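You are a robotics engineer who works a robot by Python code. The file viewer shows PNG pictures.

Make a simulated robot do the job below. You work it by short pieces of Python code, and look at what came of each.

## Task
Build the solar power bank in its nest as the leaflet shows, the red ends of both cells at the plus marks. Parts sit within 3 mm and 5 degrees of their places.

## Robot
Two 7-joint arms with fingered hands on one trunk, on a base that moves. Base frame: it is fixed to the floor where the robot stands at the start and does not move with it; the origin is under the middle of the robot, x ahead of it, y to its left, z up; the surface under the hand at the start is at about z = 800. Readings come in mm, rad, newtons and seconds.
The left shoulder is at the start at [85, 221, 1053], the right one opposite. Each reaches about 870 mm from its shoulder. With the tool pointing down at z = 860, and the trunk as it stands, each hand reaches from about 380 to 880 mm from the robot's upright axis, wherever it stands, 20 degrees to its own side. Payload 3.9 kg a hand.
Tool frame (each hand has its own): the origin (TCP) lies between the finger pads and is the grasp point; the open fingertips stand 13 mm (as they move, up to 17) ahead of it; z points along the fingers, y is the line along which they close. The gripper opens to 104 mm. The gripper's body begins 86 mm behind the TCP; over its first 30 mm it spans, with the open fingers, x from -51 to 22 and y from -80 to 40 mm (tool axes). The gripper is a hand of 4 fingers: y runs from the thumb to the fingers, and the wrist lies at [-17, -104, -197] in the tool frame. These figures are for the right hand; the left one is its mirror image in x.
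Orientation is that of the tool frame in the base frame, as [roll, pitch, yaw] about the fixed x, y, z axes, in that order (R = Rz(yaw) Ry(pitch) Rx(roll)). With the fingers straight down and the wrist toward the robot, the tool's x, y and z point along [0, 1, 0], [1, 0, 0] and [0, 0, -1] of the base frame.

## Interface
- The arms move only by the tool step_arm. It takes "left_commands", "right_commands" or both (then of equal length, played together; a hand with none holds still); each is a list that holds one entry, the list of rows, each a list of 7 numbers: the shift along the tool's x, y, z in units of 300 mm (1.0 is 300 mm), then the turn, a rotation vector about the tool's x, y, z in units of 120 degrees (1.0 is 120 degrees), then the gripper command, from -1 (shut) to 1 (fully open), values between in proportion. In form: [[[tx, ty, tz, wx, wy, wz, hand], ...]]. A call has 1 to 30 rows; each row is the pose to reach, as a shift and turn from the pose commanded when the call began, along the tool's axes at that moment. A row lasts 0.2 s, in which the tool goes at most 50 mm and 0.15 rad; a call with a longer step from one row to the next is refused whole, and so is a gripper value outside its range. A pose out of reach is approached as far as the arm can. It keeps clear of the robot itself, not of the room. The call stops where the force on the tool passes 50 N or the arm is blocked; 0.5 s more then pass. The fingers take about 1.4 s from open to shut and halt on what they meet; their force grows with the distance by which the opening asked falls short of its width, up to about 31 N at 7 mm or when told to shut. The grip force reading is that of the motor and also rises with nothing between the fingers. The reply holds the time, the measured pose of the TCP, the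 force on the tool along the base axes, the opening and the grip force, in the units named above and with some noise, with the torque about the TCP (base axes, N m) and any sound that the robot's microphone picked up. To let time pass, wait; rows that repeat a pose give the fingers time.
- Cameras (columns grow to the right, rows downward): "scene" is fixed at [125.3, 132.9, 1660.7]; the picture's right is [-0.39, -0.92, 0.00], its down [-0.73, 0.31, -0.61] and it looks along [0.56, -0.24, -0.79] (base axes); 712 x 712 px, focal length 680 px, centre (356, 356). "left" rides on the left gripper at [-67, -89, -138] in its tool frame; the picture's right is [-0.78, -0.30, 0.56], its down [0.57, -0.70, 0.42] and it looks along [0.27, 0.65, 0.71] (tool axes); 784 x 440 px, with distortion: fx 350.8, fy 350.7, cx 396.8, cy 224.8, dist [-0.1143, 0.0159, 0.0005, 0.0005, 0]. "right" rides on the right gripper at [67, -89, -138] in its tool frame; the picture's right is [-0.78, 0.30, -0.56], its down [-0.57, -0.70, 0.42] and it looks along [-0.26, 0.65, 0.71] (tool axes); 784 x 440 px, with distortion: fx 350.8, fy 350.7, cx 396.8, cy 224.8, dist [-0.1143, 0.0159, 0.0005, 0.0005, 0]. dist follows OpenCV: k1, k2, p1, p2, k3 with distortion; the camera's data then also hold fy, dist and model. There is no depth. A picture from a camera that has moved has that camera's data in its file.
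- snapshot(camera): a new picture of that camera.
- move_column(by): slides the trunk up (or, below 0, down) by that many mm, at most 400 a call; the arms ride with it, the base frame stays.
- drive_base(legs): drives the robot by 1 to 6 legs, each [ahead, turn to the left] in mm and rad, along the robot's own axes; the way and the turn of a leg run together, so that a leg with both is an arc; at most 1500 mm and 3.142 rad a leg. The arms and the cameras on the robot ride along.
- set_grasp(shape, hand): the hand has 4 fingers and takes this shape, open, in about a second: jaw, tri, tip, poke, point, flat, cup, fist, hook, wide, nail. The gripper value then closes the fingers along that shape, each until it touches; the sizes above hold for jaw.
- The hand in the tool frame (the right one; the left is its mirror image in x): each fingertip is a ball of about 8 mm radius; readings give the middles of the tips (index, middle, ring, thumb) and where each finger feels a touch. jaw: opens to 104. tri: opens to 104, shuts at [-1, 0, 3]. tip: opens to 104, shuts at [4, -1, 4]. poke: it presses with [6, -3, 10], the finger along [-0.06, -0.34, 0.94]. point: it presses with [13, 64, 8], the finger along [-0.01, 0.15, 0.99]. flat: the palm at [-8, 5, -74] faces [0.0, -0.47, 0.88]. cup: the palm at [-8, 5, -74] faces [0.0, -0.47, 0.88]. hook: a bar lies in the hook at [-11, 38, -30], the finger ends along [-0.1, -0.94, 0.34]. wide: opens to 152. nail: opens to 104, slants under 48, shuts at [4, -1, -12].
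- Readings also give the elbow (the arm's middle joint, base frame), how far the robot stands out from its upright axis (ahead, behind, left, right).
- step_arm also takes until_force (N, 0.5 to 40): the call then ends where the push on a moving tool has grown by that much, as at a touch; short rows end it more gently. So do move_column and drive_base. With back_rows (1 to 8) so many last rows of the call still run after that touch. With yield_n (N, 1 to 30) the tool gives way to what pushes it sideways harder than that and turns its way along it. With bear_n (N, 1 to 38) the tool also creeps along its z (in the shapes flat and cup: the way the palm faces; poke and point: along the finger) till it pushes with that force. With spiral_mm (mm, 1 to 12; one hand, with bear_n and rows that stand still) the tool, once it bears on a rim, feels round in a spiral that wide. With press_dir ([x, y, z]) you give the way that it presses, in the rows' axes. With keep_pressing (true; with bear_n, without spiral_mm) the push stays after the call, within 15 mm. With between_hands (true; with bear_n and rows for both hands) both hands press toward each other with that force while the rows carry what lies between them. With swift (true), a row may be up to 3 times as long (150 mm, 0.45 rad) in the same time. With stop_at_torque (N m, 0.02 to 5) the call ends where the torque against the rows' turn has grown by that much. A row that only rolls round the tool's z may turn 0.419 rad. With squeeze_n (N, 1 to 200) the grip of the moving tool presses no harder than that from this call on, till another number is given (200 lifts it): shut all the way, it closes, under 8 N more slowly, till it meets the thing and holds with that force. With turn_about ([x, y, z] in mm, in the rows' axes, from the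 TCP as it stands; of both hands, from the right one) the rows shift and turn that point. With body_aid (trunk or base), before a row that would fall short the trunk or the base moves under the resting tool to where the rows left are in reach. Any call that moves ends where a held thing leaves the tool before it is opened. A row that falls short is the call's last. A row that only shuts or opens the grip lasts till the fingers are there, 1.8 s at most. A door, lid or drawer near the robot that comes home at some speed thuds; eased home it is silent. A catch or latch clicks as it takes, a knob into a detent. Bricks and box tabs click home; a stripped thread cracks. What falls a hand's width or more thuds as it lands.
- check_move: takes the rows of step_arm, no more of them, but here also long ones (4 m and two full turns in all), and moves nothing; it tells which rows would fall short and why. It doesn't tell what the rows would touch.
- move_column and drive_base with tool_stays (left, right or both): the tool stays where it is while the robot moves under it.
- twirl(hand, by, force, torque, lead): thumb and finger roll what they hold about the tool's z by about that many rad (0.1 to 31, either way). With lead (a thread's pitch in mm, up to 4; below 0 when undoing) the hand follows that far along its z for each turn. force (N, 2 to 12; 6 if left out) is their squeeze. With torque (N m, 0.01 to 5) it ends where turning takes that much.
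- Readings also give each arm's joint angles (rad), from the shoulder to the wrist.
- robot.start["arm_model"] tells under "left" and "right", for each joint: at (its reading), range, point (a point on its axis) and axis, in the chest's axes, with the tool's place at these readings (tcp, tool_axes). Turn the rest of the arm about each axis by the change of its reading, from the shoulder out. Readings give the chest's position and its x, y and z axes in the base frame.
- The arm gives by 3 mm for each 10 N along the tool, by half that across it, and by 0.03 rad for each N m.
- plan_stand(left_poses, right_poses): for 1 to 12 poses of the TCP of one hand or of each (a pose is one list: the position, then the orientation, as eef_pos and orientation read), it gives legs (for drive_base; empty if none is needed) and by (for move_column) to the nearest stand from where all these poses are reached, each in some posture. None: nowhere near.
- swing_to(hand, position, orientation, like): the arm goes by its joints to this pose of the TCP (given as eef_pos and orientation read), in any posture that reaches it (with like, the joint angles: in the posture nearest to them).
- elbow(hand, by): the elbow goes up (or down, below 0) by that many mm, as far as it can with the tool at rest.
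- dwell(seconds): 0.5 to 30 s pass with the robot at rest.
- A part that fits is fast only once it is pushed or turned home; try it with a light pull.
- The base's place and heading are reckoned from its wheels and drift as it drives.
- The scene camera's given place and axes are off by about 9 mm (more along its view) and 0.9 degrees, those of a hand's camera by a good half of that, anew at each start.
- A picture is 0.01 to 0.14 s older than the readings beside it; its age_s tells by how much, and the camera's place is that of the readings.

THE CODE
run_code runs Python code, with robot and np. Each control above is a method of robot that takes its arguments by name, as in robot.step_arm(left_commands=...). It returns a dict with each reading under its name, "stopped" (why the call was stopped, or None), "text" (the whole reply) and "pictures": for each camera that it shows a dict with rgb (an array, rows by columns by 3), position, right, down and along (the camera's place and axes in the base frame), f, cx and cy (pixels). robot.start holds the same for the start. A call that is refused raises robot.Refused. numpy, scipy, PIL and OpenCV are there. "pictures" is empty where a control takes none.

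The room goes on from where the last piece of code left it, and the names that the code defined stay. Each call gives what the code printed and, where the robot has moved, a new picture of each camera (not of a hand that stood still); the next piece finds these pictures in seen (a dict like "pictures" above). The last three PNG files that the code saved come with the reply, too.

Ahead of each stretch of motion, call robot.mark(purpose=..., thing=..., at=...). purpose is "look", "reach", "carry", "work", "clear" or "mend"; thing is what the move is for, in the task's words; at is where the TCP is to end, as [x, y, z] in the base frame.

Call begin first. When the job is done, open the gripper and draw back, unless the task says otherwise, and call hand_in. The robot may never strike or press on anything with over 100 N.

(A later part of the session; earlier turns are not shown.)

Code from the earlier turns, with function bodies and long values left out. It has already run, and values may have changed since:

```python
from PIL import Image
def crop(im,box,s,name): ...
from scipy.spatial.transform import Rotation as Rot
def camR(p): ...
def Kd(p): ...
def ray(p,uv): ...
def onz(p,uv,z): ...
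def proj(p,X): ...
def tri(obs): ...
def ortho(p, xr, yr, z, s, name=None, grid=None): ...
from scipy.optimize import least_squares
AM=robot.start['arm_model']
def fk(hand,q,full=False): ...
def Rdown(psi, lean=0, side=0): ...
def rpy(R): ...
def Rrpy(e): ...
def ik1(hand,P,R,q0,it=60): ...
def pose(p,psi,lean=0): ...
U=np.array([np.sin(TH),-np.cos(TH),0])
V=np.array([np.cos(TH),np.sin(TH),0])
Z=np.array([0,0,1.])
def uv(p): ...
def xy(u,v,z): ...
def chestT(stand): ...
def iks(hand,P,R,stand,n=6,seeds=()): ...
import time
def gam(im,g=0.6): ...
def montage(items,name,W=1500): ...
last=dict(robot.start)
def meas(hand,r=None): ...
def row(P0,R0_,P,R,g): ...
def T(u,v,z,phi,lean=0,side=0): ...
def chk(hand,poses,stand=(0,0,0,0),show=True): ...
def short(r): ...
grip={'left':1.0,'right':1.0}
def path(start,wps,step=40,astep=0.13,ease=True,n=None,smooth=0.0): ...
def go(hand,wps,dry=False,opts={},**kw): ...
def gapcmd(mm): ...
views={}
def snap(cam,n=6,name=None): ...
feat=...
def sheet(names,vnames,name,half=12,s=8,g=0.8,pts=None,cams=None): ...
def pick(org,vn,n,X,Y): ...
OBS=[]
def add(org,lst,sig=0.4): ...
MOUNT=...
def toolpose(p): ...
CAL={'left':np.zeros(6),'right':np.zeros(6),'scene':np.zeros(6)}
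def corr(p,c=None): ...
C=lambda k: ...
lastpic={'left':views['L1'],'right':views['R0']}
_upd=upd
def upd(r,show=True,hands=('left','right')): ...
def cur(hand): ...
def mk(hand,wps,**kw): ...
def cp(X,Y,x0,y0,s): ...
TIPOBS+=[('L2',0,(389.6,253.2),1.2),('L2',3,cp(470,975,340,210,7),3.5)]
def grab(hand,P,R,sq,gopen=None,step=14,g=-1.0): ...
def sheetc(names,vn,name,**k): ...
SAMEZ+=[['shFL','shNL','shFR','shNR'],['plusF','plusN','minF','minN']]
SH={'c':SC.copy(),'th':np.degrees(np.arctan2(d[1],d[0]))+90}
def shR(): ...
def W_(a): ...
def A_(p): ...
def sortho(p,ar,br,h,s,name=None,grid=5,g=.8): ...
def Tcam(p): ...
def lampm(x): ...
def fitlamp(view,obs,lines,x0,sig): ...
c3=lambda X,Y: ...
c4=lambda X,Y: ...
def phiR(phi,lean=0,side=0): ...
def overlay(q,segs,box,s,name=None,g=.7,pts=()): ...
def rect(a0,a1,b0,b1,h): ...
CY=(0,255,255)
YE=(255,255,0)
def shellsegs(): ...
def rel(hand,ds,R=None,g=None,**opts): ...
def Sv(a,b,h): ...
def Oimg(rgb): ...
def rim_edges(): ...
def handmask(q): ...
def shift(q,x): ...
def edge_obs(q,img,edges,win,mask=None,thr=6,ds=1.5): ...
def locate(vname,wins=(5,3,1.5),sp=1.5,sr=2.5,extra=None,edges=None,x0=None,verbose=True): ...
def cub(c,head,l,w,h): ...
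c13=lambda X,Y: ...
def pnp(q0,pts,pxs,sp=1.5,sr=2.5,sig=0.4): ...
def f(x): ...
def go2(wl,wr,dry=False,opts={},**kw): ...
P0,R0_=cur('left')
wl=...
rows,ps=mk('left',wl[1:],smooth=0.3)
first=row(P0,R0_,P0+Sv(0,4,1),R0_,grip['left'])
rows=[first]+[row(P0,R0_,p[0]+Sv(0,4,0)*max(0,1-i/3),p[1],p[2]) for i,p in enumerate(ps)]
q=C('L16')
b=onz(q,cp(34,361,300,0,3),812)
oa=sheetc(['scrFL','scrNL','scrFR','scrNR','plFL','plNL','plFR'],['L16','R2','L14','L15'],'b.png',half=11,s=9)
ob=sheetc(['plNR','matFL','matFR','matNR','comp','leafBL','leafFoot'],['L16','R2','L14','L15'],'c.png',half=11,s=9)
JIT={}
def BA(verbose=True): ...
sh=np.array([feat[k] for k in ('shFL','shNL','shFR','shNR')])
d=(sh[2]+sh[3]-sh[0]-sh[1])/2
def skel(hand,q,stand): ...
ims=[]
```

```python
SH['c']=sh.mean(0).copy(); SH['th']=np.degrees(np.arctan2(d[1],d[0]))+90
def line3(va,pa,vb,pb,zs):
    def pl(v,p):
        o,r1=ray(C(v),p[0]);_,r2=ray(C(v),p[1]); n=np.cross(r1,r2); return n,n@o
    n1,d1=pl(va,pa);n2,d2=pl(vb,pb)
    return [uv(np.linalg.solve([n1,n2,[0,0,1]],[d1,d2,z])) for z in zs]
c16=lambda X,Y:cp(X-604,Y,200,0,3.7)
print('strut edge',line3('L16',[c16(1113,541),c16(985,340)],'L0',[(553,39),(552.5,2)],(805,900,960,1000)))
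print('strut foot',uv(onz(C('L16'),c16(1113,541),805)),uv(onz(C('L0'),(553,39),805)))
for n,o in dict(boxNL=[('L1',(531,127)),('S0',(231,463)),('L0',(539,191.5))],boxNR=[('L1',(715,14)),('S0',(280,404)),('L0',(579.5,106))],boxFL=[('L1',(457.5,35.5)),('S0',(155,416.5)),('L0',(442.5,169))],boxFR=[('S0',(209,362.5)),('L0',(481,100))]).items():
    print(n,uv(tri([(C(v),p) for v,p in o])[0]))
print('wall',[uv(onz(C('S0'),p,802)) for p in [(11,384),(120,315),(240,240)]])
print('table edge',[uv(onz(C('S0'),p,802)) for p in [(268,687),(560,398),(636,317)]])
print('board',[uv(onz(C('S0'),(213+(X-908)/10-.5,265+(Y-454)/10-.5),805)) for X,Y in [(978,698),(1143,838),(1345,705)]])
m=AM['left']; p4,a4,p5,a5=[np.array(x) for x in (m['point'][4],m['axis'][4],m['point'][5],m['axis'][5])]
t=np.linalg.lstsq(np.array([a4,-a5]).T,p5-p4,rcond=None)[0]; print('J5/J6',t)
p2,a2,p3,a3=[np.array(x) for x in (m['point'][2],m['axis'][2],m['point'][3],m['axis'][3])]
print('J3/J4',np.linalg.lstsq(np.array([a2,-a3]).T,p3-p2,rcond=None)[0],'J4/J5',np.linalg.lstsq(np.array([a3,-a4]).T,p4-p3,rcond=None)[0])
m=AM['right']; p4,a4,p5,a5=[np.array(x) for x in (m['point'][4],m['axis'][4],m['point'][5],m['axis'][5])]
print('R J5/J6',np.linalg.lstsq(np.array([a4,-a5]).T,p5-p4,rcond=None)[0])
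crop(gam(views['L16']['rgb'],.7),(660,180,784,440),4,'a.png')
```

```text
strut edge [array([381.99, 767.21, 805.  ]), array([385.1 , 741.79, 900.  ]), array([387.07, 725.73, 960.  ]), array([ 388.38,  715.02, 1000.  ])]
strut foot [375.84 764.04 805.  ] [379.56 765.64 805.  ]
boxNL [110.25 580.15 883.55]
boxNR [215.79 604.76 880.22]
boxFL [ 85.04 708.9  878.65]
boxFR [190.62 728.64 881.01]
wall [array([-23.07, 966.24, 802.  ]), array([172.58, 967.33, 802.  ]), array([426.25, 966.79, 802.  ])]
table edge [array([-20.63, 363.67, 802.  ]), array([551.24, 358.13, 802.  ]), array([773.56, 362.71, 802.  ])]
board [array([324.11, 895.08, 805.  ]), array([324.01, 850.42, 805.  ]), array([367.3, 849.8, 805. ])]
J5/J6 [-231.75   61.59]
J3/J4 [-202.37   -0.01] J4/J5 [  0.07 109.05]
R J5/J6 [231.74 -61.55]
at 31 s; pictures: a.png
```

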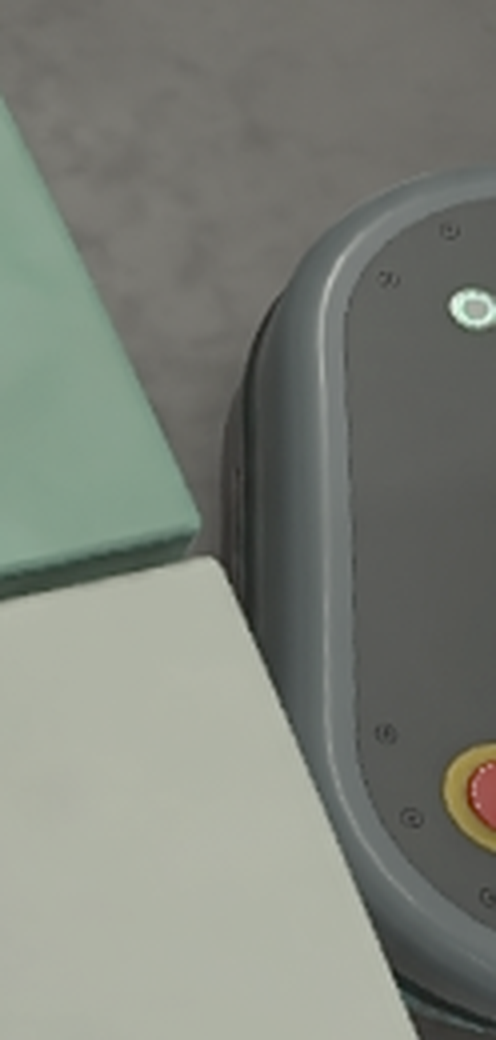

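```python
BUV=np.array([U,V,Z])
def quad_d(X,o,e1,e2):
    d=X-o; s=np.clip(d@e1/(e1@e1),0,1); t=np.clip(d@e2/(e2@e2),0,1)
    return np.linalg.norm(d-s[:,None]*e1-t[:,None]*e2,axis=1)
OFF={'d':np.zeros(3)}
def env_d(X):
    X=(X-OFF['d'])@BUV.T; D={}
    D['leaflet']=quad_d(X,np.array([297,583,805.]),np.array([425,0,0.]),np.array([0,153,262.]))-2
    D['strut']=quad_d(X,np.array([380,768,803.]),np.array([260,0,0.]),np.array([0,-58,220.]))-1
    c=np.array([150.4,655.6]); e=np.array([0.975,0.222]); n=np.array([-0.222,0.975]); d=X[:,:2]-c
    q=np.stack([np.abs(d@e)-55,np.abs(d@n)-66,X[:,2]-883],1); D['box']=np.linalg.norm(np.maximum(q,0),axis=1)+np.minimum(q.max(1),0)
    D['wall']=966-X[:,1]
    return D
def body(hand,q,stand):
    P,Tm,pts,axs=skel(hand,q,stand); sg=1 if hand=='left' else -1
    K=pts[5]+sg*61.6*axs[5]; mx=np.array([sg,1,1.])
    tl=lambda v:P+Tm@(np.array(v,float)*mx)
    caps=[('upper',pts[1],pts[3],60),('elbow',pts[3]-30*axs[3],pts[3]+30*axs[3],55),('fore',pts[3],K,45),('wrist',K+sg*10*axs[5],pts[5]-sg*15*axs[5],50),('j7',pts[5],pts[6],46),('flange',pts[6],tl((17,-55,-130)),42),
      ('palm',tl((14,-45,-118)),tl((14,10,-85)),38),('cam',tl((-71,-98,-149)),tl((-40,-90,-165)),24),('thumb',tl((0,-45,-80)),tl((0,-45,-30)),20),('fing',tl((-10,35,-60)),tl((35,35,-60)),16)]
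    X=[];Rr=[];Nm=[]
    for n,a,b,r in caps:
        k=max(int(np.linalg.norm(b-a)/20),2); X.append(np.linspace(a,b,k)); Rr+= [r]*k; Nm+=[n]*k
    return np.concatenate(X),np.array(Rr),Nm,pts
def clear(hand,q,stand):
    X,Rr,Nm,pts=body(hand,q,stand); best=(1e9,)
    for k,d in env_d(X).items():
        d=d-Rr; i=int(np.argmin(d))
        if d[i]<best[0]: best=(round(float(d[i])),k,Nm[i])
    return best
def family(hand,P,R,stand,q0,n=25):
    """walk the self-motion from q0 both ways"""
    Rc,tc=chestT(stand); Pl=Rc.T@(P-tc); Rl=Rc.T@R
    q,e=ik1(hand,Pl,Rl,q0,80)
    if e>1: return []
    out=[q]; lo,hi=np.array(AM[hand]['range']).T
    for sgn in (1,-1):
        qq=q.copy(); prev=None
        for i in range(n):
            p,Tm,pts,axs=fk(hand,qq,True); J=np.vstack([np.cross(axs,p-pts).T,200*axs.T]); nv=np.linalg.svd(J)[2][-1]
            nv=nv*sgn if prev is None else nv*np.sign(nv@prev); prev=nv
            q2=qq+0.2*nv
            if (q2<lo).any() or (q2>hi).any(): break
            q2,e=ik1(hand,Pl,Rl,q2,10)
            if e>1: break
            qq=q2; out.append(qq) if sgn>0 else out.insert(0,qq)
    return out
ql=np.array(last['left_joint angles']); print(ql,last['left_elbow'],last['chest position'])
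def stand_(u0,v0,h,zc): p=xy(u0,v0,0); return (p[0],p[1],h,zc)
t0=time.time()
for (u0,v0,h) in [(300,180,0),(400,180,0),(400,180,21.5),(500,180,21.5),(300,150,-15),(400,150,-15),(500,180,0)]:
  for zc in (1150,1300):
    st=stand_(u0,v0,h,zc); s=''
    for phi in (-73,-90):
        F=family('left',*T(497,848,822,phi),st,ql)
        cl=[(clear('left',q,st),round(body('left',q,st)[3][3][2])) for q in F]
        s+=' | phi %d: '%phi+(' '.join('%d@%d'%(c[0],z) for c,z in cl[::4])+' best %s'%(max(cl),) if cl else 'none')
    print((u0,v0,h,zc),s)
print(time.time()-t0)
```

```text
[ 1.46  1.85 -1.09  2.27  2.09 -1.   -0.09] [125.4, 491.3, 1159.9] [-0.1, -0.6, 1047.2]
(300, 180, 0, 1150)  | phi -73: -20@1223 -38@1196 -46@1133 -46@1050 -46@982 -44@962 -44@990 best ((-20, 'leaflet', 'fore'), 1223) | phi -90: -5@1189 -23@1152 -46@1088 -44@1023 -46@991 -42@1005 -47@1044 -45@1090 -28@1132 best ((-5, 'leaflet', 'fore'), 1189)
(300, 180, 0, 1300)  | phi -73: -13@1228 -25@1215 -41@1176 -46@1135 -46@1124 -39@1143 -26@1171 -17@1191 -15@1196 best ((-13, 'leaflet', 'fore'), 1228) | phi -90: none
(400, 180, 0, 1150)  | phi -73: -10@1245 -31@1213 -43@1150 -44@1065 -45@979 -43@932 -45@944 -45@995 best ((-10, 'leaflet', 'fore'), 1245) | phi -90: 8@1217 -15@1171 -42@1102 -45@1021 -43@962 -46@955 -40@992 -40@1048 -32@1110 best ((8, 'leaflet', 'fore'), 1217)
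(400, 180, 0, 1300)  | phi -73: -6@1206 -26@1159 -36@1113 -43@1079 -45@1080 -45@1123 -38@1189 -17@1242 2@1266 best ((2, 'strut', 'cam'), 1266) | phi -90: 18@1238 3@1212 -19@1164 -37@1120 -38@1106 -32@1126 -17@1161 -2@1191 best ((18, 'leaflet', 'fore'), 1238)
(400, 180, 21.5, 1150)  | phi -73: -32@1171 -46@1142 -43@1085 -40@1032 -40@1018 -40@1040 best ((-32, 'leaflet', 'fore'), 1171) | phi -90: none
(400, 180, 21.5, 1300)  | phi -73: none | phi -90: none
(500, 180, 21.5, 1150)  | phi -73: -21@1197 -42@1156 -44@1086 -40@1015 -43@981 -44@994 best ((-21, 'leaflet', 'fore'), 1197) | phi -90: -18@1162 -33@1128 -42@1073 -46@1030 -47@1025 -47@1052 -47@1086 -35@1114 best ((-18, 'leaflet', 'fore'), 1162)
(500, 180, 21.5, 1300)  | phi -73: none | phi -90: none
(300, 150, -15, 1150)  | phi -73: -43@1098 -44@1027 -46@967 -42@937 -45@962 -46@1036 -43@1119 -39@1187 -24@1229 best ((-15, 'leaflet', 'fore'), 1241) | phi -90: 6@1212 -14@1173 -42@1112 -41@1037 -43@975 -47@962 -40@994 -44@1050 -35@1112 best ((6, 'leaflet', 'fore'), 1212)
(300, 150, -15, 1300)  | phi -73: -1@1260 -20@1240 -38@1194 -43@1134 -44@1091 -44@1087 -39@1118 -26@1163 -9@1205 best ((-1, 'leaflet', 'fore'), 1260) | phi -90: 11@1224 -2@1201 -22@1159 -35@1126 -34@1124 -23@1150 -9@1180 0@1195 best ((11, 'leaflet', 'fore'), 1224)
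(400, 150, -15, 1150)  | phi -73: -39@1049 -39@975 -44@925 -45@921 -43@982 -47@1075 -41@1149 -35@1203 -14@1243 best ((-3, 'leaflet', 'fore'), 1255) | phi -90: -42@1067 -45@998 -45@947 -42@937 -43@985 -44@1068 -29@1140 -5@1193 best ((11, 'leaflet', 'fore'), 1224)
(400, 150, -15, 1300)  | phi -73: 2@1277 -13@1252 -33@1203 -45@1135 -44@1075 -42@1057 -38@1084 -33@1136 best ((2, 'strut', 'cam'), 1277) | phi -90: 4@1197 -18@1152 -39@1107 -41@1081 -40@1093 -29@1143 -3@1200 18@1242 best ((27, 'strut', 'cam'), 1255)
(500, 180, 0, 1150)  | phi -73: -4@1248 -28@1210 -44@1150 -42@1071 -45@979 -42@921 -45@925 -44@974 -44@1042 best ((-4, 'leaflet', 'fore'), 1248) | phi -90: 9@1222 -15@1172 -45@1105 -41@1022 -46@953 -44@936 -45@969 -45@1027 best ((9, 'leaflet', 'fore'), 1222)
(500, 180, 0, 1300)  | phi -73: -8@1189 -32@1132 -41@1083 -40@1057 -45@1075 -47@1135 -29@1204 -6@1254 best ((2, 'strut', 'cam'), 1275) | phi -90: 25@1253 5@1217 -21@1161 -38@1105 -40@1081 -43@1097 -23@1136 -4@1181 best ((25, 'leaflet', 'fore'), 1253)
2.693218231201172
at 31 s; pictures: none, as the robot has not moved
```

```python
def fam2(hand,P,R,st,q0):
    F=family(hand,P,R,st,q0)
    if not F:
        sol=iks(hand,P,R,st,3)
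        sol=[s for s in sol if s[5]<0]
        if sol: F=family(hand,P,R,st,sol[0])
    return F
res=[]
for v0 in (150,180,210):
 for h in (-15,-30,-45):
  for u0 in (300,400,480):
   for zc in (1200,1300,1380):
    st=stand_(u0,v0,h,zc)
    for phi,side in ((-85,0),(-73,10),(-73,-10)):
        F=fam2('left',*T(497,848,822,phi,0,side),st,ql)
        if F:
            cl=[clear('left',q,st) for q in F]; i=int(np.argmax([c[0] for c in cl]))
            res.append((cl[i][0],sum(c[0]>10 for c in cl),len(cl),v0,h,u0,zc,phi,side,cl[i][1:],F[i].round(2).tolist()))
for v0 in (150,180,210):
    rr=sorted([r for r in res if r[3]==v0],key=lambda r:-(r[0]+r[1]*2))
    for r in rr[:7]: print(r)
print(Rdown(21.5-90,0,10)[:,2]@V)
```

```text
(20, 16, 30, 150, -15, 480, 1380, -73, -10, ('leaflet', 'fore'), [0.84, 0.72, -1.42, 0.36, 2.7, -0.86, -1.43])
(29, 11, 30, 150, -45, 300, 1380, -73, -10, ('strut', 'cam'), [0.48, 1.17, -1.21, 0.79, 2.84, -0.56, -1.28])
(29, 9, 29, 150, -30, 400, 1380, -73, -10, ('strut', 'cam'), [0.68, 1.05, -1.39, 0.74, 2.82, -0.63, -1.35])
(17, 14, 31, 150, -15, 400, 1380, -85, 0, ('leaflet', 'fore'), [0.96, 0.59, -1.68, 0.35, 2.84, -0.74, -1.58])
(29, 7, 26, 150, -30, 480, 1380, -73, -10, ('strut', 'cam'), [0.5, 1.16, -1.21, 0.78, 2.8, -0.71, -1.45])
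(29, 7, 26, 150, -45, 400, 1380, -73, -10, ('strut', 'cam'), [0.12, 1.26, -0.82, 0.9, 2.75, -0.63, -1.37])
(29, 7, 26, 150, -45, 480, 1380, -73, -10, ('strut', 'cam'), [-0.08, 1.25, -0.64, 0.83, 2.77, -0.75, -1.51])
(29, 11, 31, 180, -30, 300, 1380, -73, -10, ('strut', 'cam'), [0.86, 0.94, -1.6, 0.81, 2.84, -0.46, -1.19])
(29, 11, 27, 180, -45, 300, 1200, -73, -10, ('strut', 'cam'), [0.9, 1.81, -1.61, 1.63, 2.71, -0.36, -0.88])
(29, 10, 30, 180, -15, 400, 1380, -73, -10, ('strut', 'cam'), [0.93, 0.77, -1.6, 0.7, 2.73, -0.59, -1.24])
(29, 10, 30, 180, -15, 480, 1380, -73, -10, ('strut', 'cam'), [0.86, 0.94, -1.6, 0.79, 2.84, -0.63, -1.4])
(29, 10, 30, 180, -30, 400, 1380, -73, -10, ('strut', 'cam'), [0.64, 1.16, -1.38, 1.0, 2.79, -0.49, -1.31])
(29, 10, 26, 180, -30, 480, 1200, -73, -10, ('leaflet', 'fore'), [0.71, 1.8, -1.39, 1.61, 2.76, -0.54, -1.14])
(29, 7, 30, 180, -30, 400, 1200, -73, -10, ('strut', 'cam'), [1.37, 1.63, -2.04, 1.58, 2.81, -0.43, -1.05])
(29, 16, 31, 210, -45, 300, 1200, -73, -10, ('strut', 'cam'), [1.56, 1.81, -2.32, 1.71, 2.85, -0.28, -1.0])
(29, 15, 27, 210, -30, 480, 1200, -73, -10, ('strut', 'cam'), [0.08, 1.85, -0.75, 1.74, 2.68, -0.47, -1.04])
(19, 18, 31, 210, -30, 480, 1200, -85, 0, ('strut', 'cam'), [1.66, 1.85, -2.41, 1.77, 2.78, -0.41, -1.42])
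(29, 11, 31, 210, -15, 300, 1380, -73, -10, ('strut', 'cam'), [1.04, 0.58, -1.74, 0.66, 2.74, -0.48, -1.08])
(29, 11, 32, 210, -30, 300, 1380, -73, -10, ('strut', 'cam'), [0.87, 1.03, -1.64, 1.03, 2.82, -0.33, -1.15])
(23, 14, 31, 210, -45, 300, 1300, -73, -10, ('leaflet', 'fore'), [-0.15, 1.33, -0.6, 1.29, -0.58, 0.41, 1.94])
(29, 10, 31, 210, -15, 400, 1380, -73, -10, ('strut', 'cam'), [0.97, 0.87, -1.72, 0.94, 2.82, -0.45, -1.25])
0.17364817766693033
at 31 s; pictures: none, as the robot has not moved
```

```python
e1=tri([(C('L14'),cp(255,165,660,12,11)),(C('R2'),cp(333,905-730,375,210,14)),(C('R0'),(375+23.3-.5,222+13.5-.5)),(C('S0'),(463+(622-454)/10-.5,300+13.2-.5))]); print('eye top',e1,uv(e1[0]))
seqR={'eye':[T(575,540,900,73),T(575,540,822,73),T(575,540,900,73),T(520,500,910,10),T(460,500,910,-60),T(415,512,880,-107),T(415,512,832,-107)],
'eye-90':[T(575,540,900,90),T(575,540,822,90),T(575,540,900,90),T(520,500,910,10),T(460,500,910,-60),T(415,512,880,-90),T(415,512,832,-90)]}
for h in (-5,-15):
  for (u0,v0) in [(180,40),(220,70),(260,100),(200,110),(240,130),(300,100),(300,180)]:
    s=''
    for dz in (0,100,200):
        p=xy(u0,v0,0); st=(p[0],p[1],h,dz)
        s+=' dz%d '%dz+str([short(chk('right',q,st,False)) for k,q in seqR.items()])
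    print((u0,v0,h),s)
```

```text
eye top (array([ 719.15, -343.36,  819.33]), [np.float64(0.17220299566319747), np.float64(0.5246904657020903), np.float64(1.2121416634580893), np.float64(0.9447229630349873)]) [583.04 543.27 819.33]
(180, 40, -5)  dz0 ['ok', 'ok'] dz100 ['ok', 'ok'] dz200 ['r6,7:18.0', 'ok']
(220, 70, -5)  dz0 ['ok', 'ok'] dz100 ['ok', 'ok'] dz200 ['r6,7:30.0', 'r6:16.0']
(260, 100, -5)  dz0 ['ok', 'ok'] dz100 ['r6,7:13.0', 'ok'] dz200 ['r6,7:38.0', 'r6,7:30.0']
(200, 110, -5)  dz0 ['ok', 'ok'] dz100 ['r6,7:8.0', 'ok'] dz200 ['r6,7:27.0', 'r6:12.0']
(240, 130, -5)  dz0 ['ok', 'ok'] dz100 ['r6,7:17.0', 'ok'] dz200 ['r6,7:33.0', 'r6,7:21.0']
(300, 100, -5)  dz0 ['r7:23.0', 'ok'] dz100 ['r6,7:17.0', 'ok'] dz200 ['r6,7:46.0', 'r6,7:42.0']
(300, 180, -5)  dz0 ['r4,5,6,7:25.0', 'r4,5,6,7:23.0'] dz100 ['r5,6,7:12.0', 'r5,6,7:13.0'] dz200 ['r6,7:41.0', 'r6,7:33.0']
(180, 40, -15)  dz0 ['r6,7:24.0', 'r6,7:11.0'] dz100 ['r6,7:21.0', 'r2:38.0'] dz200 ['r2:31.0', 'r1,2,3:18.0']
(220, 70, -15)  dz0 ['r6,7:9.0', 'ok'] dz100 ['ok', 'ok'] dz200 ['r6,7:27.0', 'r6:11.0']
(260, 100, -15)  dz0 ['ok', 'ok'] dz100 ['ok', 'ok'] dz200 ['r6,7:39.0', 'r6,7:31.0']
(200, 110, -15)  dz0 ['ok', 'ok'] dz100 ['ok', 'ok'] dz200 ['r6,7:29.0', 'r6:14.0']
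(240, 130, -15)  dz0 ['ok', 'ok'] dz100 ['r6,7:7.0', 'ok'] dz200 ['r6,7:37.0', 'r6,7:27.0']
(300, 100, -15)  dz0 ['r7:18.0', 'ok'] dz100 ['r6,7:6.0', 'ok'] dz200 ['r6,7:47.0', 'r6,7:45.0']
(300, 180, -15)  dz0 ['r5,6,7:47.0', 'r5:46.0'] dz100 ['r6,7:26.0', 'r6,7:10.0'] dz200 ['r6,7:44.0', 'r6,7:38.0']
at 31 s; pictures: scene
```

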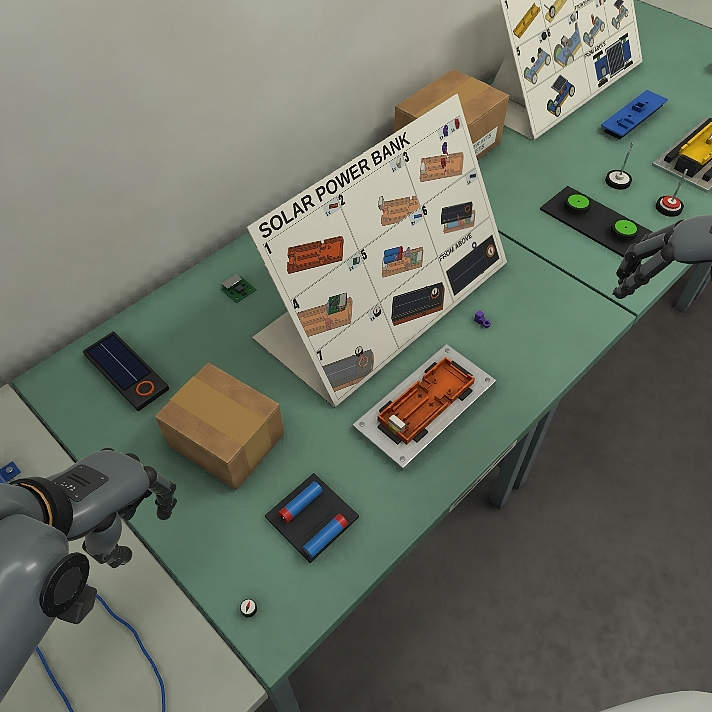

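```python
def simlegs(legs,s0=(0,0,0),n=12):
    x,y,h=s0; out=[]
    for d,t in legs:
        for i in range(n):
            x+=d/n*np.cos(h+t/n/2); y+=d/n*np.sin(h+t/n/2); h+=t/n; out.append((x,y,h))
    return np.array(out)
tg=xy(230,115,0)
mkl=lambda z:[[50,z[0]],[z[1],0],[50,np.radians(-15)-z[0]]]
z=least_squares(lambda z:simlegs(mkl(z))[-1][:2]-tg[:2],[-0.8,160]).x; legs=[[float(a),float(b)] for a,b in mkl(z)]; print(legs)
tr=simlegs(legs); qr=np.array(last['right_joint angles']); ql=np.array(last['left_joint angles'])
print(min(clear('left',ql,(x,y,np.degrees(h),1047)) for x,y,h in tr),min(clear('right',qr,(x,y,np.degrees(h),1047)) for x,y,h in tr))
def legclear(x,y,h):
    out=[]
    for L in [(431,123),(419,149),(460,134),(688,-533)]:
        d=np.array(L)-[x,y]; l=np.abs([d[0]*np.cos(h)+d[1]*np.sin(h),-d[0]*np.sin(h)+d[1]*np.cos(h)])-[145,145]
        out.append(np.linalg.norm(np.maximum(l,0))-95)
    return min(out)
print('table legs',min(legclear(*t) for t in tr))
```

```text
[[50.0, -0.8688735615369966], [163.79779454194238, 0.0], [50.0, 0.6070741737378471]]
(37, 'leaflet', 'fing') (390, 'leaflet', 'fing')
table legs 107.10124373863684
at 31 s; pictures: none, as the robot has not moved
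```

```python
robot.mark(purpose='reach',thing='purple eye (step 3): drive into reach',at=[719,-343,822])
r=upd(robot.drive_base(legs=legs))
print(r['robot x, y, heading'],r['chest position'],r['stands out'])
snap('left',8,'L17'); snap('right',8,'R5'); snap('scene',8,'S4')
crop(gam(views['S4']['rgb'],.7),(330,400,712,712),3,'a.png')
```

```text
t 37.0 stopped: None
left xyz [711.7 -81.2 999.2] uvz [336.39 632.42 999.2 ] phi -85.7 zaxis [-0. -0. -1.] F [0.0, -0.1, 0.2] gap 38.5 gf 0.0
right xyz [ 550.5 -709.5 1051.8] uvz [ 861.89  252.16 1051.8 ] phi -0.6 zaxis [ 0. -0. -1.] F [-0.2, 0.4, 0.8] gap 103.9 gf 0.1
   cam-derived [710.73 -81.68 997.96] uvz [336.48 631.34 997.96] phi -85.64 [-0.0021, -0.0054, -1.0] tips [[-8.9, 26.5, 5.4], [10.9, -3.7, -46.0], [29.6, -7.3, -53.7], [-0.1, -29.0, 3.5]]
   cam-derived [ 549.73 -710.08 1051.96] uvz [ 862.15  251.23 1051.96] phi -0.71 [0.0031, -0.0009, -1.0] tips [[11.8, 59.2, 3.5], [-10.9, 60.2, 3.6], [-35.9, 59.6, 0.1], [-0.1, -60.2, 1.3]]
[194.4, -173.0, -0.253] [194.6, -171.2, 1046.6] [561.0, 243.0, 567.0, 570.0]
at 37 s; pictures: scene, right, left, a.png
```

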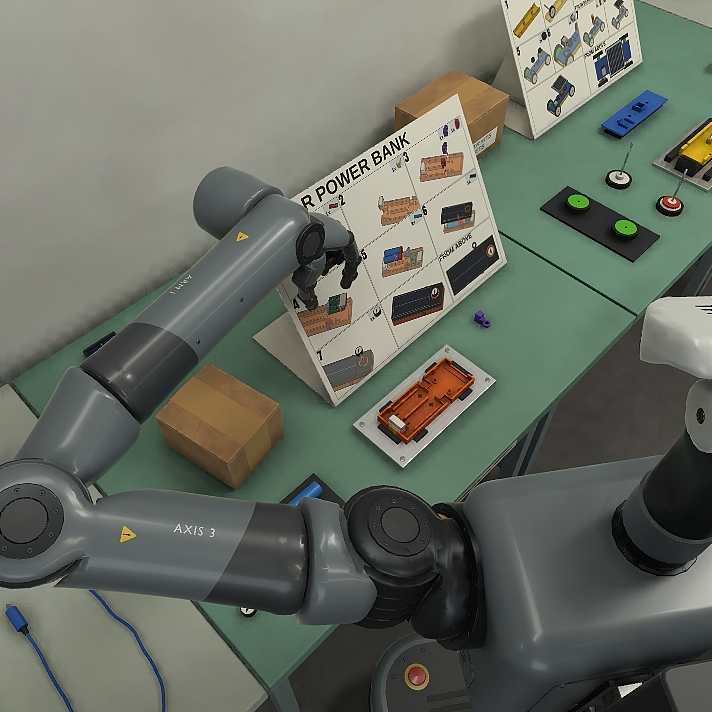

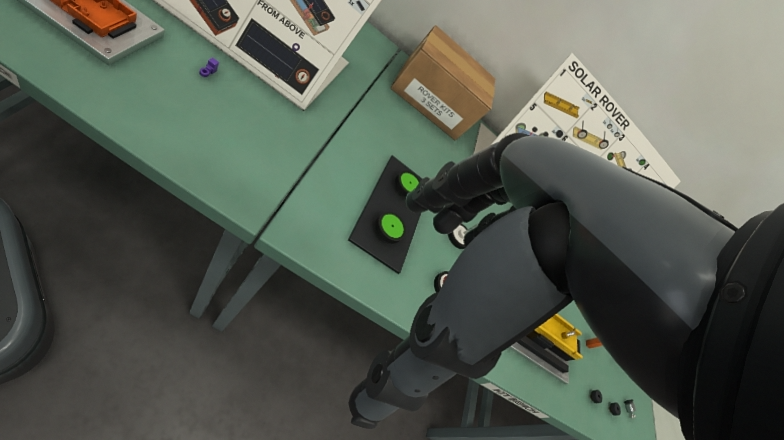

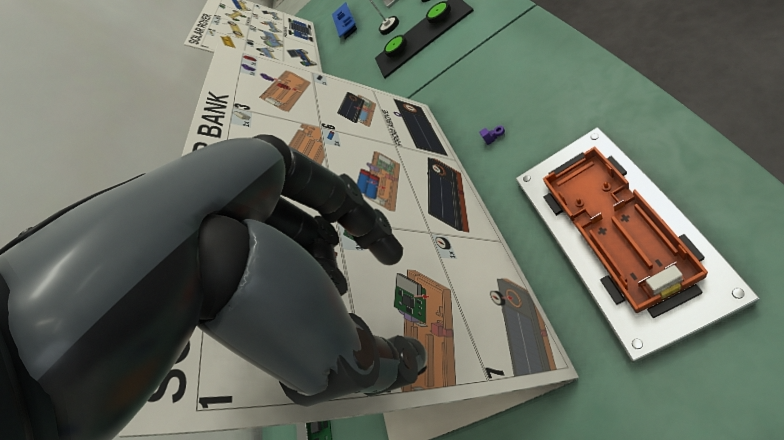

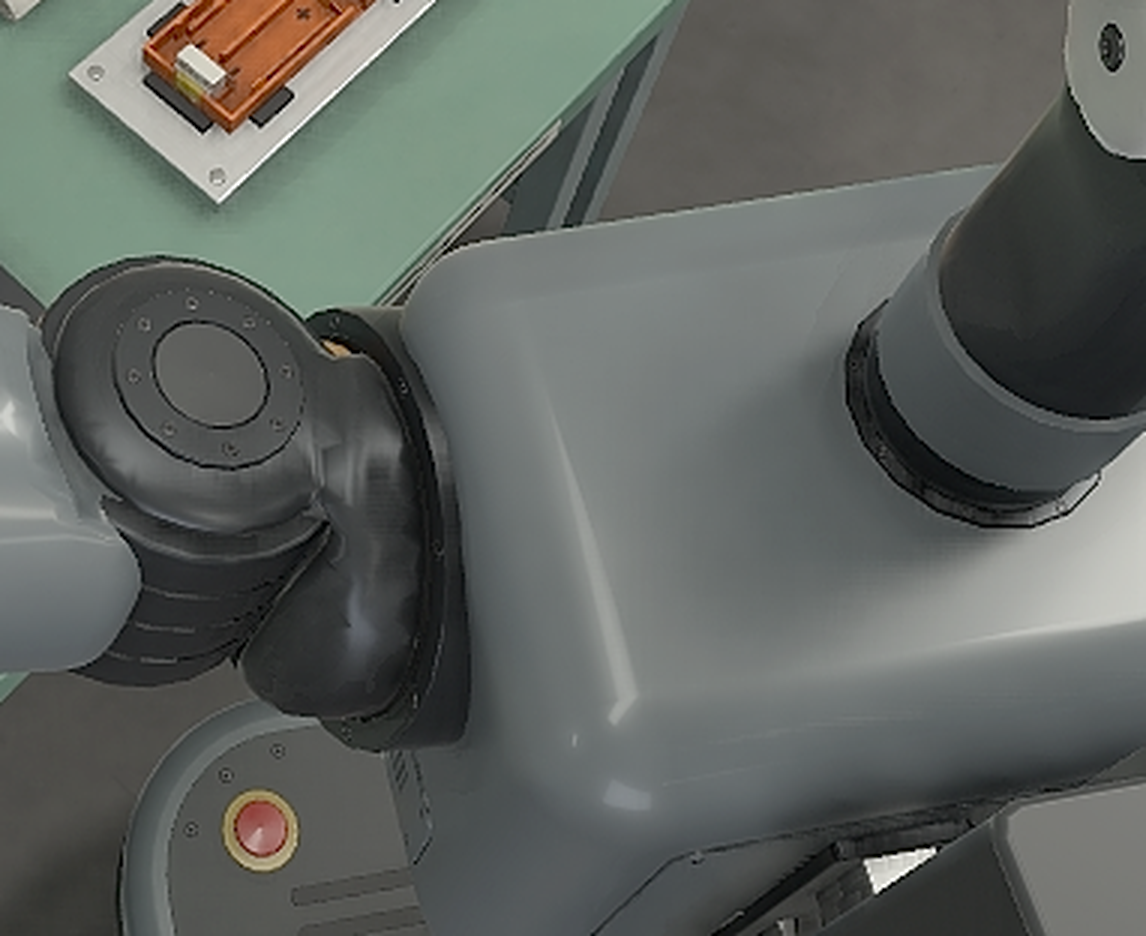

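```python
oa=sheetc(['scrFL','scrNL','scrFR','scrNR','plFL','plNL','plFR'],['L17','R5'],'a.png',half=14,s=7)
crop(gam(views['L17']['rgb'],.8),(560,200,770,370),7,'b.png')
crop(gam(views['R5']['rgb'],.8),(230,0,330,110),10,'c.png')
```

```text
at 37 s; pictures: a.png, b.png, c.png
```

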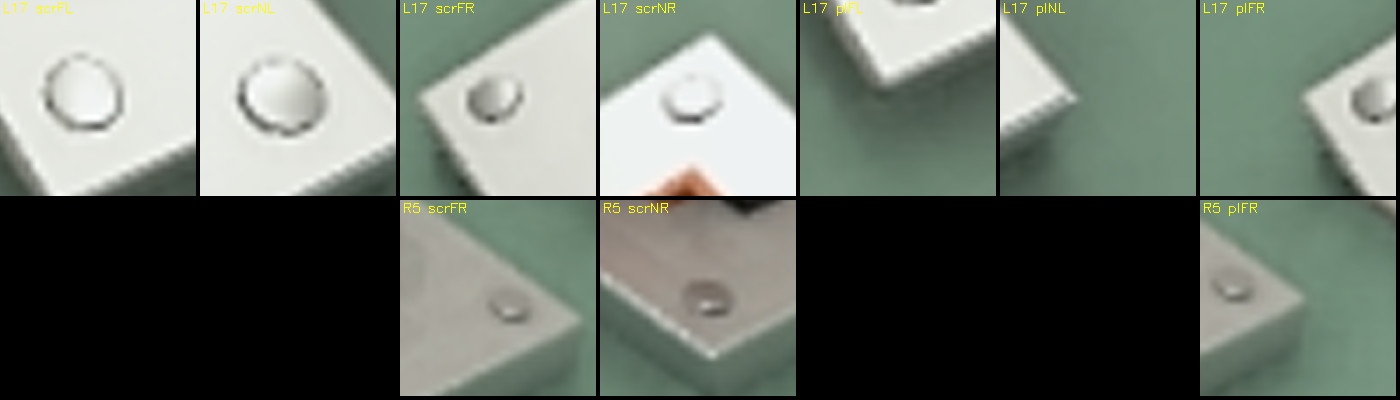

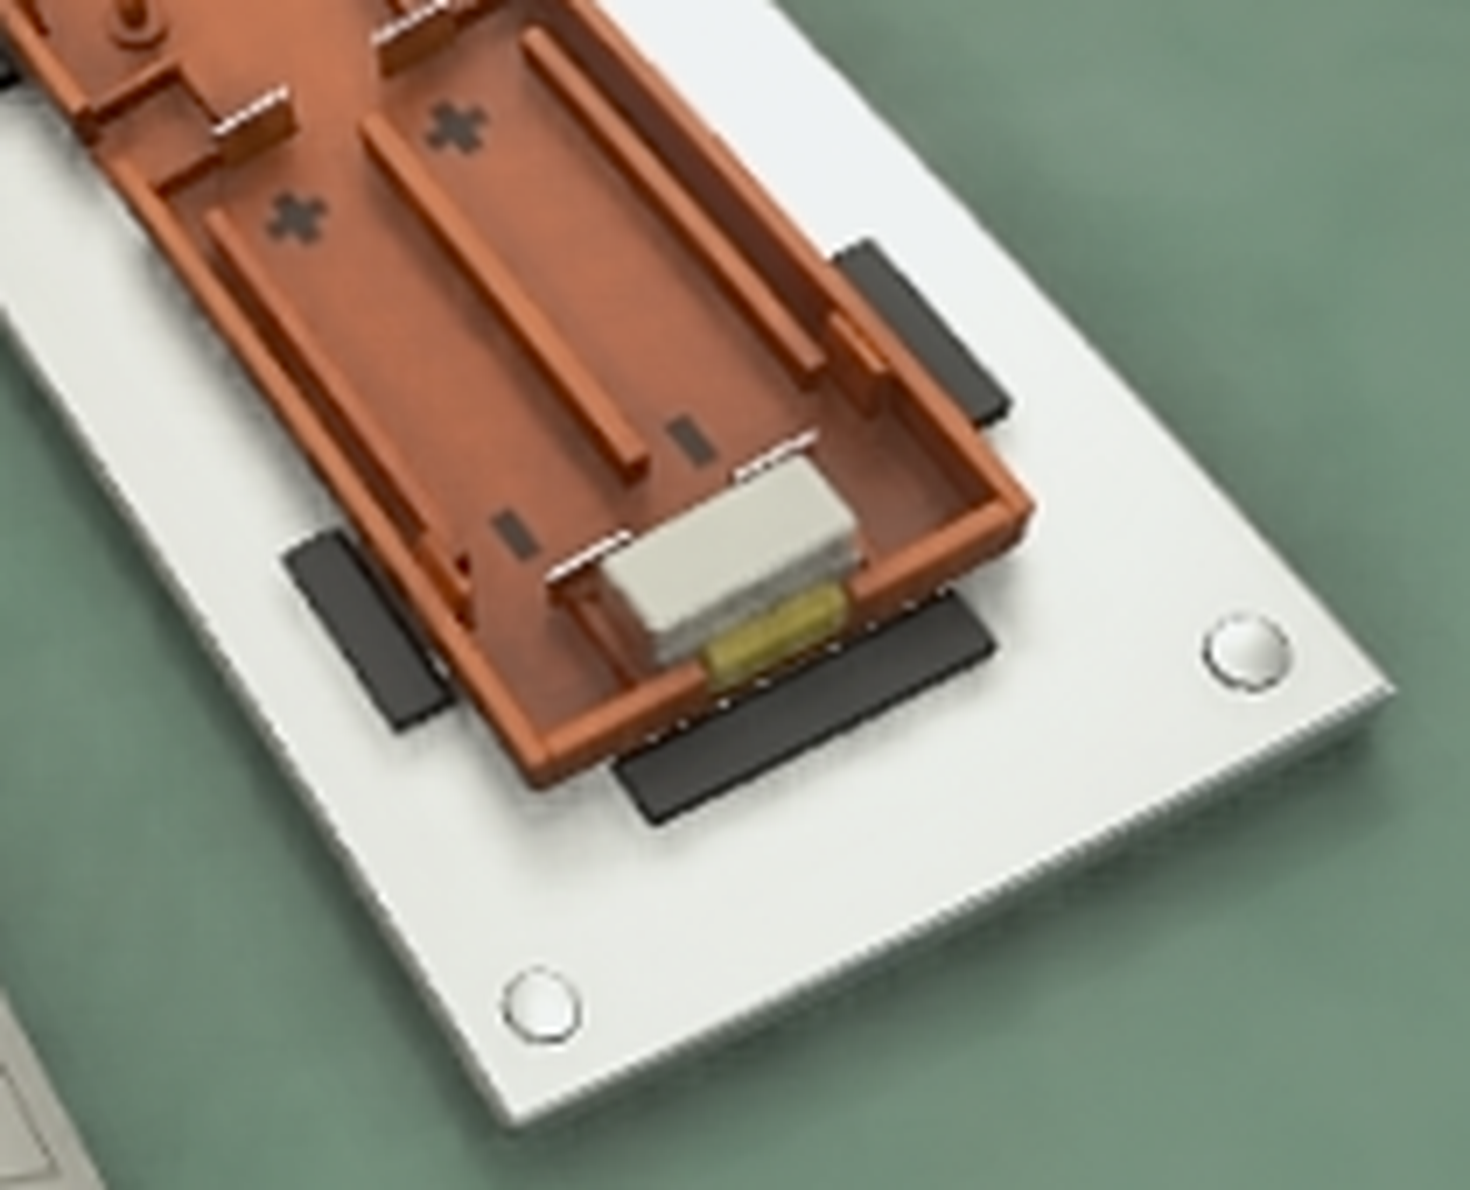

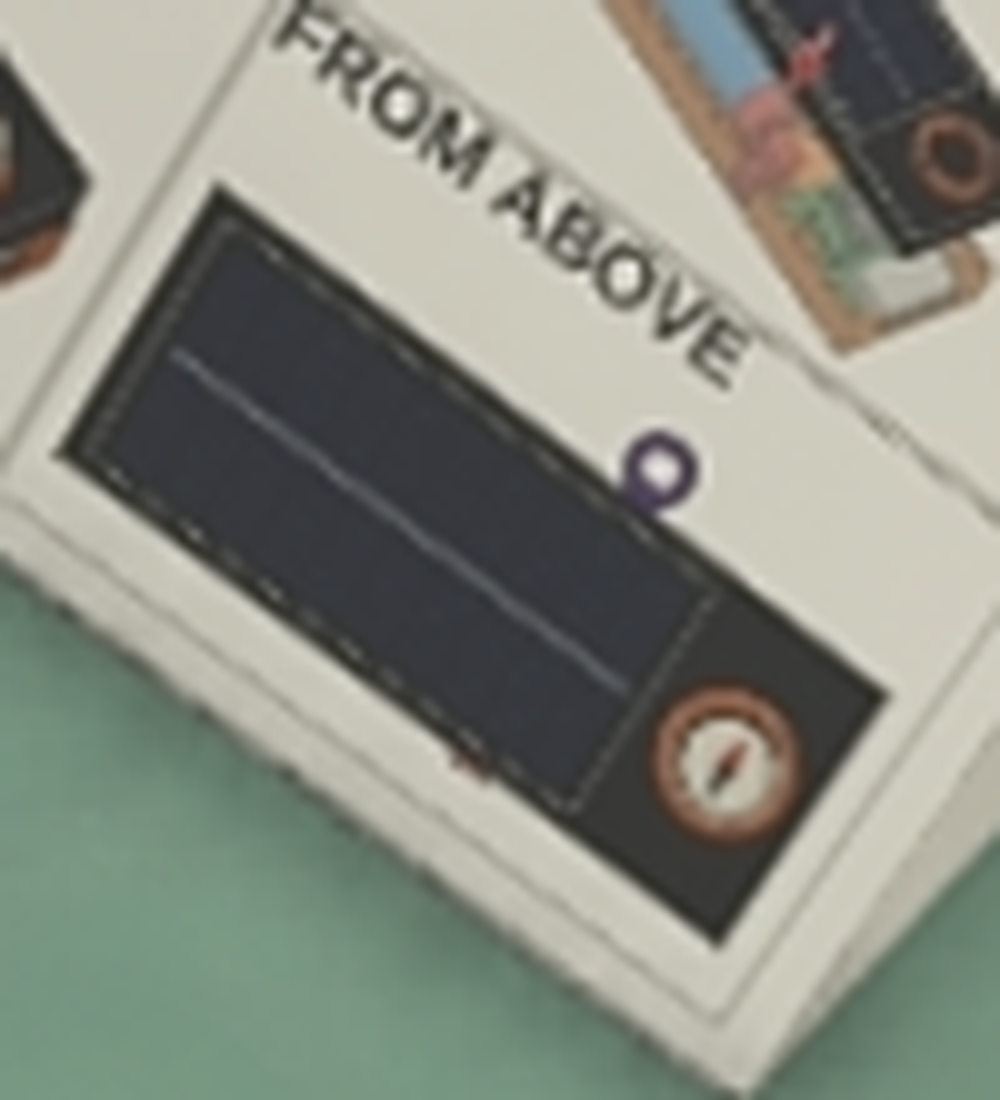

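```python
DR={0:np.zeros(3),1:np.zeros(3)}; STAND=[1]; C0=np.array([604.,-189,0])
for v in ('L17','R5'): views[v]['stand']=1
for h in lastpic: lastpic[h]['stand']=1
def dr(p,d=None):
    if p['cam']=='scene': return p
    d=DR[p.get('stand',0)] if d is None else d
    Rz=Rot.from_rotvec([0,0,d[2]/1000]).as_matrix(); q=dict(p); q['stand']=0
    q['position']=C0+Rz@(p['position']-C0)+[d[0],d[1],0]
    for k in ('right','down','along'): q[k]=Rz@p[k]
    return q
def toolpose(p):
    p=dr(p); t,M=MOUNT[p['cam']]; R=camR(p)@M.T; return p['position']-R@t,R
def corr(p,c=None,d=None):
    p=dr(p,d); c=CAL[p['cam']] if c is None else c
    R=camR(p); q=dict(p); R2=R@Rot.from_rotvec(c[3:]/1000).as_matrix()
    q['position']=p['position']+R@c[:3]; q['right'],q['down'],q['along']=R2.T; return q
_snap=snap
def snap(cam,n=6,name=None):
    q=_snap(cam,n,name); q['stand']=STAND[0]
    if cam!='scene': q['q']=np.array(last[cam+'_joint angles'])
    return q
def upd(r,show=True,hands=('left','right')):
    _upd(r,show,hands)
    for h in ('left','right'):
        p=r.get('pictures',{}).get(h)
        if p is None: p=robot.snapshot(camera=h)['pictures'][h]
        p=dict(p);p['cam']=h;p['stand']=STAND[0];lastpic[h]=p
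        if show and h in hands:
            P,R=toolpose(p); print('   cam-derived uvz',uv(P),'shell',A_(P),'phi %.2f'%(np.degrees(np.arctan2(R[1,1],R[0,1]))-SH['th']),np.round(R[:,2],4).tolist(),'tips',r.get(h+'_fingertips'),'q',r.get(h+'_joint angles'))
    return r
def BA(verbose=False,nfev=12):
    names=sorted({o[1] for o in OBS}); cams=['left','right','scene']
    vs=sorted({o[0] for o in OBS if views[o[0]]['cam']!='scene'}); ks=sorted({views[v].get('stand',0) for v in vs}-{0})
    nb=18+3*len(names); nd=nb+6*len(vs)
    x0=np.r_[np.concatenate([CAL[c] for c in cams]),np.concatenate([feat[n] for n in names]),np.concatenate([JIT.get(v,np.zeros(6)) for v in vs]),np.concatenate([DR[k] for k in ks])]
    byv={}
    for i,o in enumerate(OBS): byv.setdefault(o[0],[]).append(o)
    def f(x):
        Cc={c:x[6*i:6*i+6] for i,c in enumerate(cams)}; X={n:x[18+3*i:21+3*i] for i,n in enumerate(names)}
        D={0:np.zeros(3),**{k:x[nd+3*i:nd+3*i+3] for i,k in enumerate(ks)}}
        r=[]
        for v,os_ in byv.items():
            q=corr(views[v],Cc[views[v]['cam']],D[views[v].get('stand',0)] if v in vs else None)
            if v in vs:
                j=x[nb+6*vs.index(v):nb+6*vs.index(v)+6]; q=shift(q,j)
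            r.append(((proj(q,[X[o[1]] for o in os_])-[o[2] for o in os_])/np.array([[o[3]] for o in os_])).ravel())
        for v,i,px,s in TIPOBS:
            P,R=toolpose(views[v]); r.append((proj(corr(views[v],Cc[views[v]['cam']]),P+R@views[v]['tips'][i])[0]-px)/s)
        for g in SAMEZ:
            z=np.array([X[n][2] for n in g]); r.append((z-z.mean())/0.2)
        for c in cams: r.append(Cc[c]/(np.array([5,5,8,9,9,9]) if c=='scene' else np.array([3,3,5,5,5,5])))
        r.append((x[nb:nd].reshape(-1,6)/[.7,.7,.6,1.3,1.3,1.5]).ravel()); r.append(x[nd:]/10)
        return np.concatenate(r)
    s=least_squares(f,x0,loss='soft_l1',max_nfev=nfev)
    sd=np.sqrt(np.diag(np.linalg.inv(s.jac.T@s.jac)))
    for i,c in enumerate(cams): CAL[c]=s.x[6*i:6*i+6]; print(c,CAL[c],'+-',sd[6*i:6*i+6])
    for i,n in enumerate(names):
        feat[n]=s.x[18+3*i:21+3*i]
        if verbose: print(n,feat[n],sd[18+3*i:21+3*i])
    for i,v in enumerate(vs): JIT[v]=s.x[nb+6*i:nb+6*i+6]
    for i,k in enumerate(ks): DR[k]=s.x[nd+3*i:nd+3*i+3]; print('drift',k,DR[k],sd[nd+3*i:nd+3*i+3])
    print('rms',np.sqrt(np.mean(s.fun[:2*len(OBS)]**2)),'tips',s.fun[2*len(OBS):2*len(OBS)+2*len(TIPOBS)],'maxjit',max((np.abs(j[:3]).max().round(1),v) for v,j in JIT.items()))
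    sh=np.array([feat[k] for k in ('shFL','shNL','shFR','shNR')]); d=(sh[2]+sh[3]-sh[0]-sh[1])/2
    SH['c']=sh.mean(0).copy(); SH['th']=np.degrees(np.arctan2(d[1],d[0]))+90; print('shell',SH)
CJ=lambda v: shift(C(v),JIT[v]) if v in JIT else C(v)
add(oa,[('L17','scrFL',84,92),('L17','scrNL',283,95),('L17','scrFR',495,97),('L17','scrNR',692,97),('L17','plFL',882,86),('L17','plNL',1079,99),('L17','plFR',1301,96),('R5','scrFR',510,307),('R5','scrNR',708,297),('R5','plFR',1307,297)],0.45)
OBS+=[('L17','plNR',pick(oa,'L17','scrNR',712,30),.45),('R5','plNR',pick(oa,'R5','scrNR',714,358),.45)]
BA()
for v in ('L13','L17'): locate(v,wins=(3,1.5)) if v=='L17' else None
q=views['L17']['loc']; c17=lambda X,Y:cp(X,Y,560,200,7)
for h in (4,5,6,7): print(h,[A_(onz(q,c17(*p),SH['c'][2]+h))[:2] for p in [(600,562),(800,452),(858,520),(657,632)]])
feat['eyeT']=e1[0]
ob=sheet(['eyeT'],['L14','L17','R2','R5','R0'],'a.png',half=30,s=5,cams={v:CJ(v) for v in ['L14','L17','R2','R5','R0']})
ims=[sortho(views[k]['loc'],(4,32),(8,34),h,17,g=.6,grid=2) for k,h in (('L4',0),('L4',-8),('L17',-8))]
Image.fromarray(np.hstack(ims)).save('b.png')
```

```text
left [ 3.79  0.57  5.31  4.74  1.55 -3.35] +- [0.61 0.6  1.16 1.82 1.62 1.63]
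right [-3.37  0.42 -9.55 -3.09 -2.52  1.58] +- [1.68 1.51 1.62 2.83 3.09 1.99]
scene [ 2.56 -8.37  9.29 -7.21  5.27  7.62] +- [3.09 4.64 2.06 4.65 3.   2.44]
drift 1 [-1.48  1.24  3.18] [0.99 1.09 2.27]
rms 0.43968637640297115 tips [ 1.8  -0.73 -0.32  0.12  0.2  -0.18  0.1   0.2 ] maxjit (np.float64(0.8), 'L17')
shell {'c': array([ 604.03, -188.56,  826.6 ]), 'th': np.float64(21.644159515726116)}
L17 n 365 rms px 0.58 dx [ 0.56  0.69  1.78 -0.17 -0.23 -0.43] tool in shell [-62.5  138.26 173.17] read [-62.13 137.49 171.36] eef [-60.08 139.68 172.6 ]
4 [array([-60.15,  11.06]), array([-59.8 , -12.57]), array([-68.94, -12.81]), array([-69.53,  10.61])]
5 [array([-60.43,  11.24]), array([-60.08, -12.31]), array([-69.19, -12.56]), array([-69.77,  10.78])]
6 [array([-60.71,  11.41]), array([-60.36, -12.06]), array([-69.44, -12.3 ]), array([-70.02,  10.96])]
7 [array([-60.99,  11.59]), array([-60.64, -11.8 ]), array([-69.69, -12.05]), array([-70.27,  11.14])]
at 37 s; pictures: a.png, b.png
```

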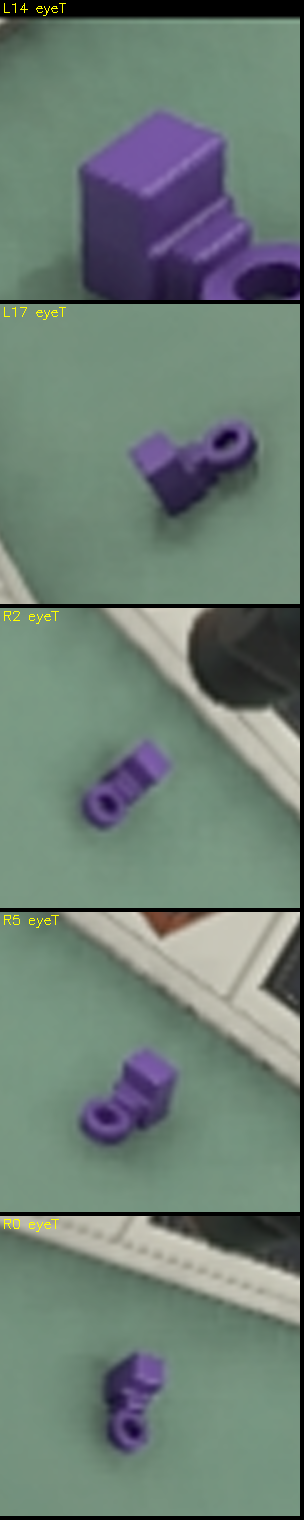

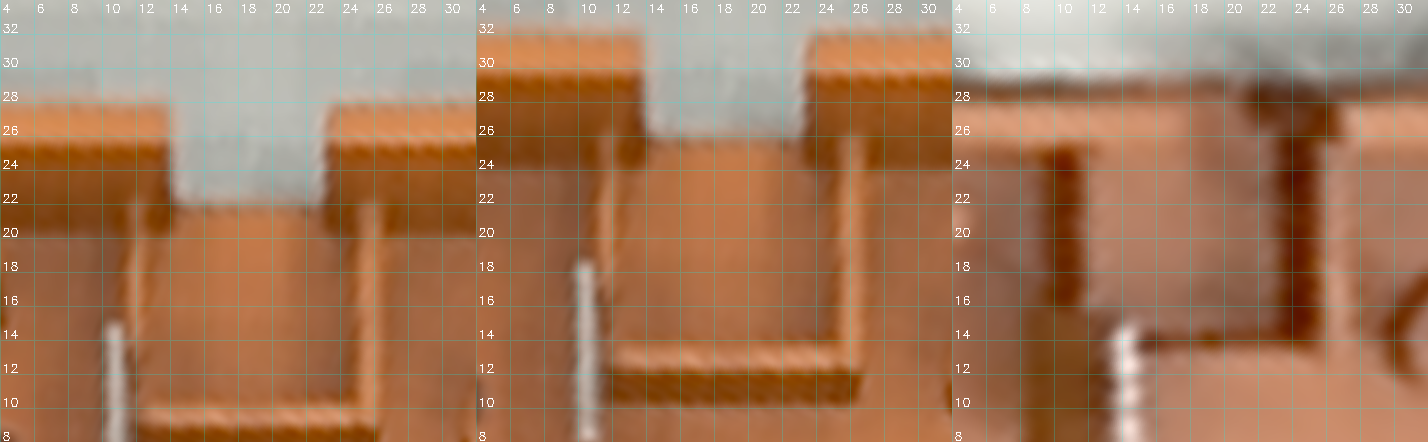

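```python
for v in ('L4','L5','L6'): locate(v,verbose=False)
q=CJ('L14'); ce=lambda X,Y:cp(X,Y,660,12,11)
E=[onz(q,ce(*p),819.5) for p in [(88,197),(270,65),(415,132),(237,262)]]
print([uv(e)[:2] for e in E],uv(np.mean(E,0)),np.linalg.norm(E[1]-E[0]),np.linalg.norm(E[2]-E[1]),np.degrees(np.arctan2(*uv(E[1]-E[0]+E[2]-E[3])[[1,0]])))
Ec=np.mean(E,0)
robot.mark(purpose='reach',thing='purple eye (step 3)',at=[float(Ec[0]),float(Ec[1]),820])
r=upd(robot.set_grasp(shape='tip',hand='right'),show=False)
Rg=phiR(73); Ph=Ec+[0,0,62]-Rg@np.array([3.8,-2.5,0])
wr=[(xy(680,420,960),phiR(45),gapcmd(50)),(Ph+[0,0,25],Rg,gapcmd(34)),(Ph,Rg,gapcmd(30))]
wl=[T(230,640,1000,-88),T(150,750,985,-90)]
go2(wl,wr,dry=True,smooth=0.4)
```

```text
[array([577.05, 547.02]), array([588.5 , 546.98]), array([588.18, 537.75]), array([577.24, 537.73])] [582.74 542.37 819.5 ] 11.4500078665943 9.229700012988653 -0.050792873633192404
13 rows every row is in reach
left fingertips at the last pose, as now bent (base frame): [[758.0, 105.0, 981.0], [765.0, 141.0, 1032.0], [782.0, 151.0, 1040.0], [746.0, 161.0, 983.0]]
right fingertips at the last pose, as now bent (base frame): [[706.0, -284.0, 878.0], [733.0, -343.0, 925.0], [753.0, -347.0, 931.0], [727.0, -401.0, 880.0]]
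at 38 s; pictures: scene, right
```

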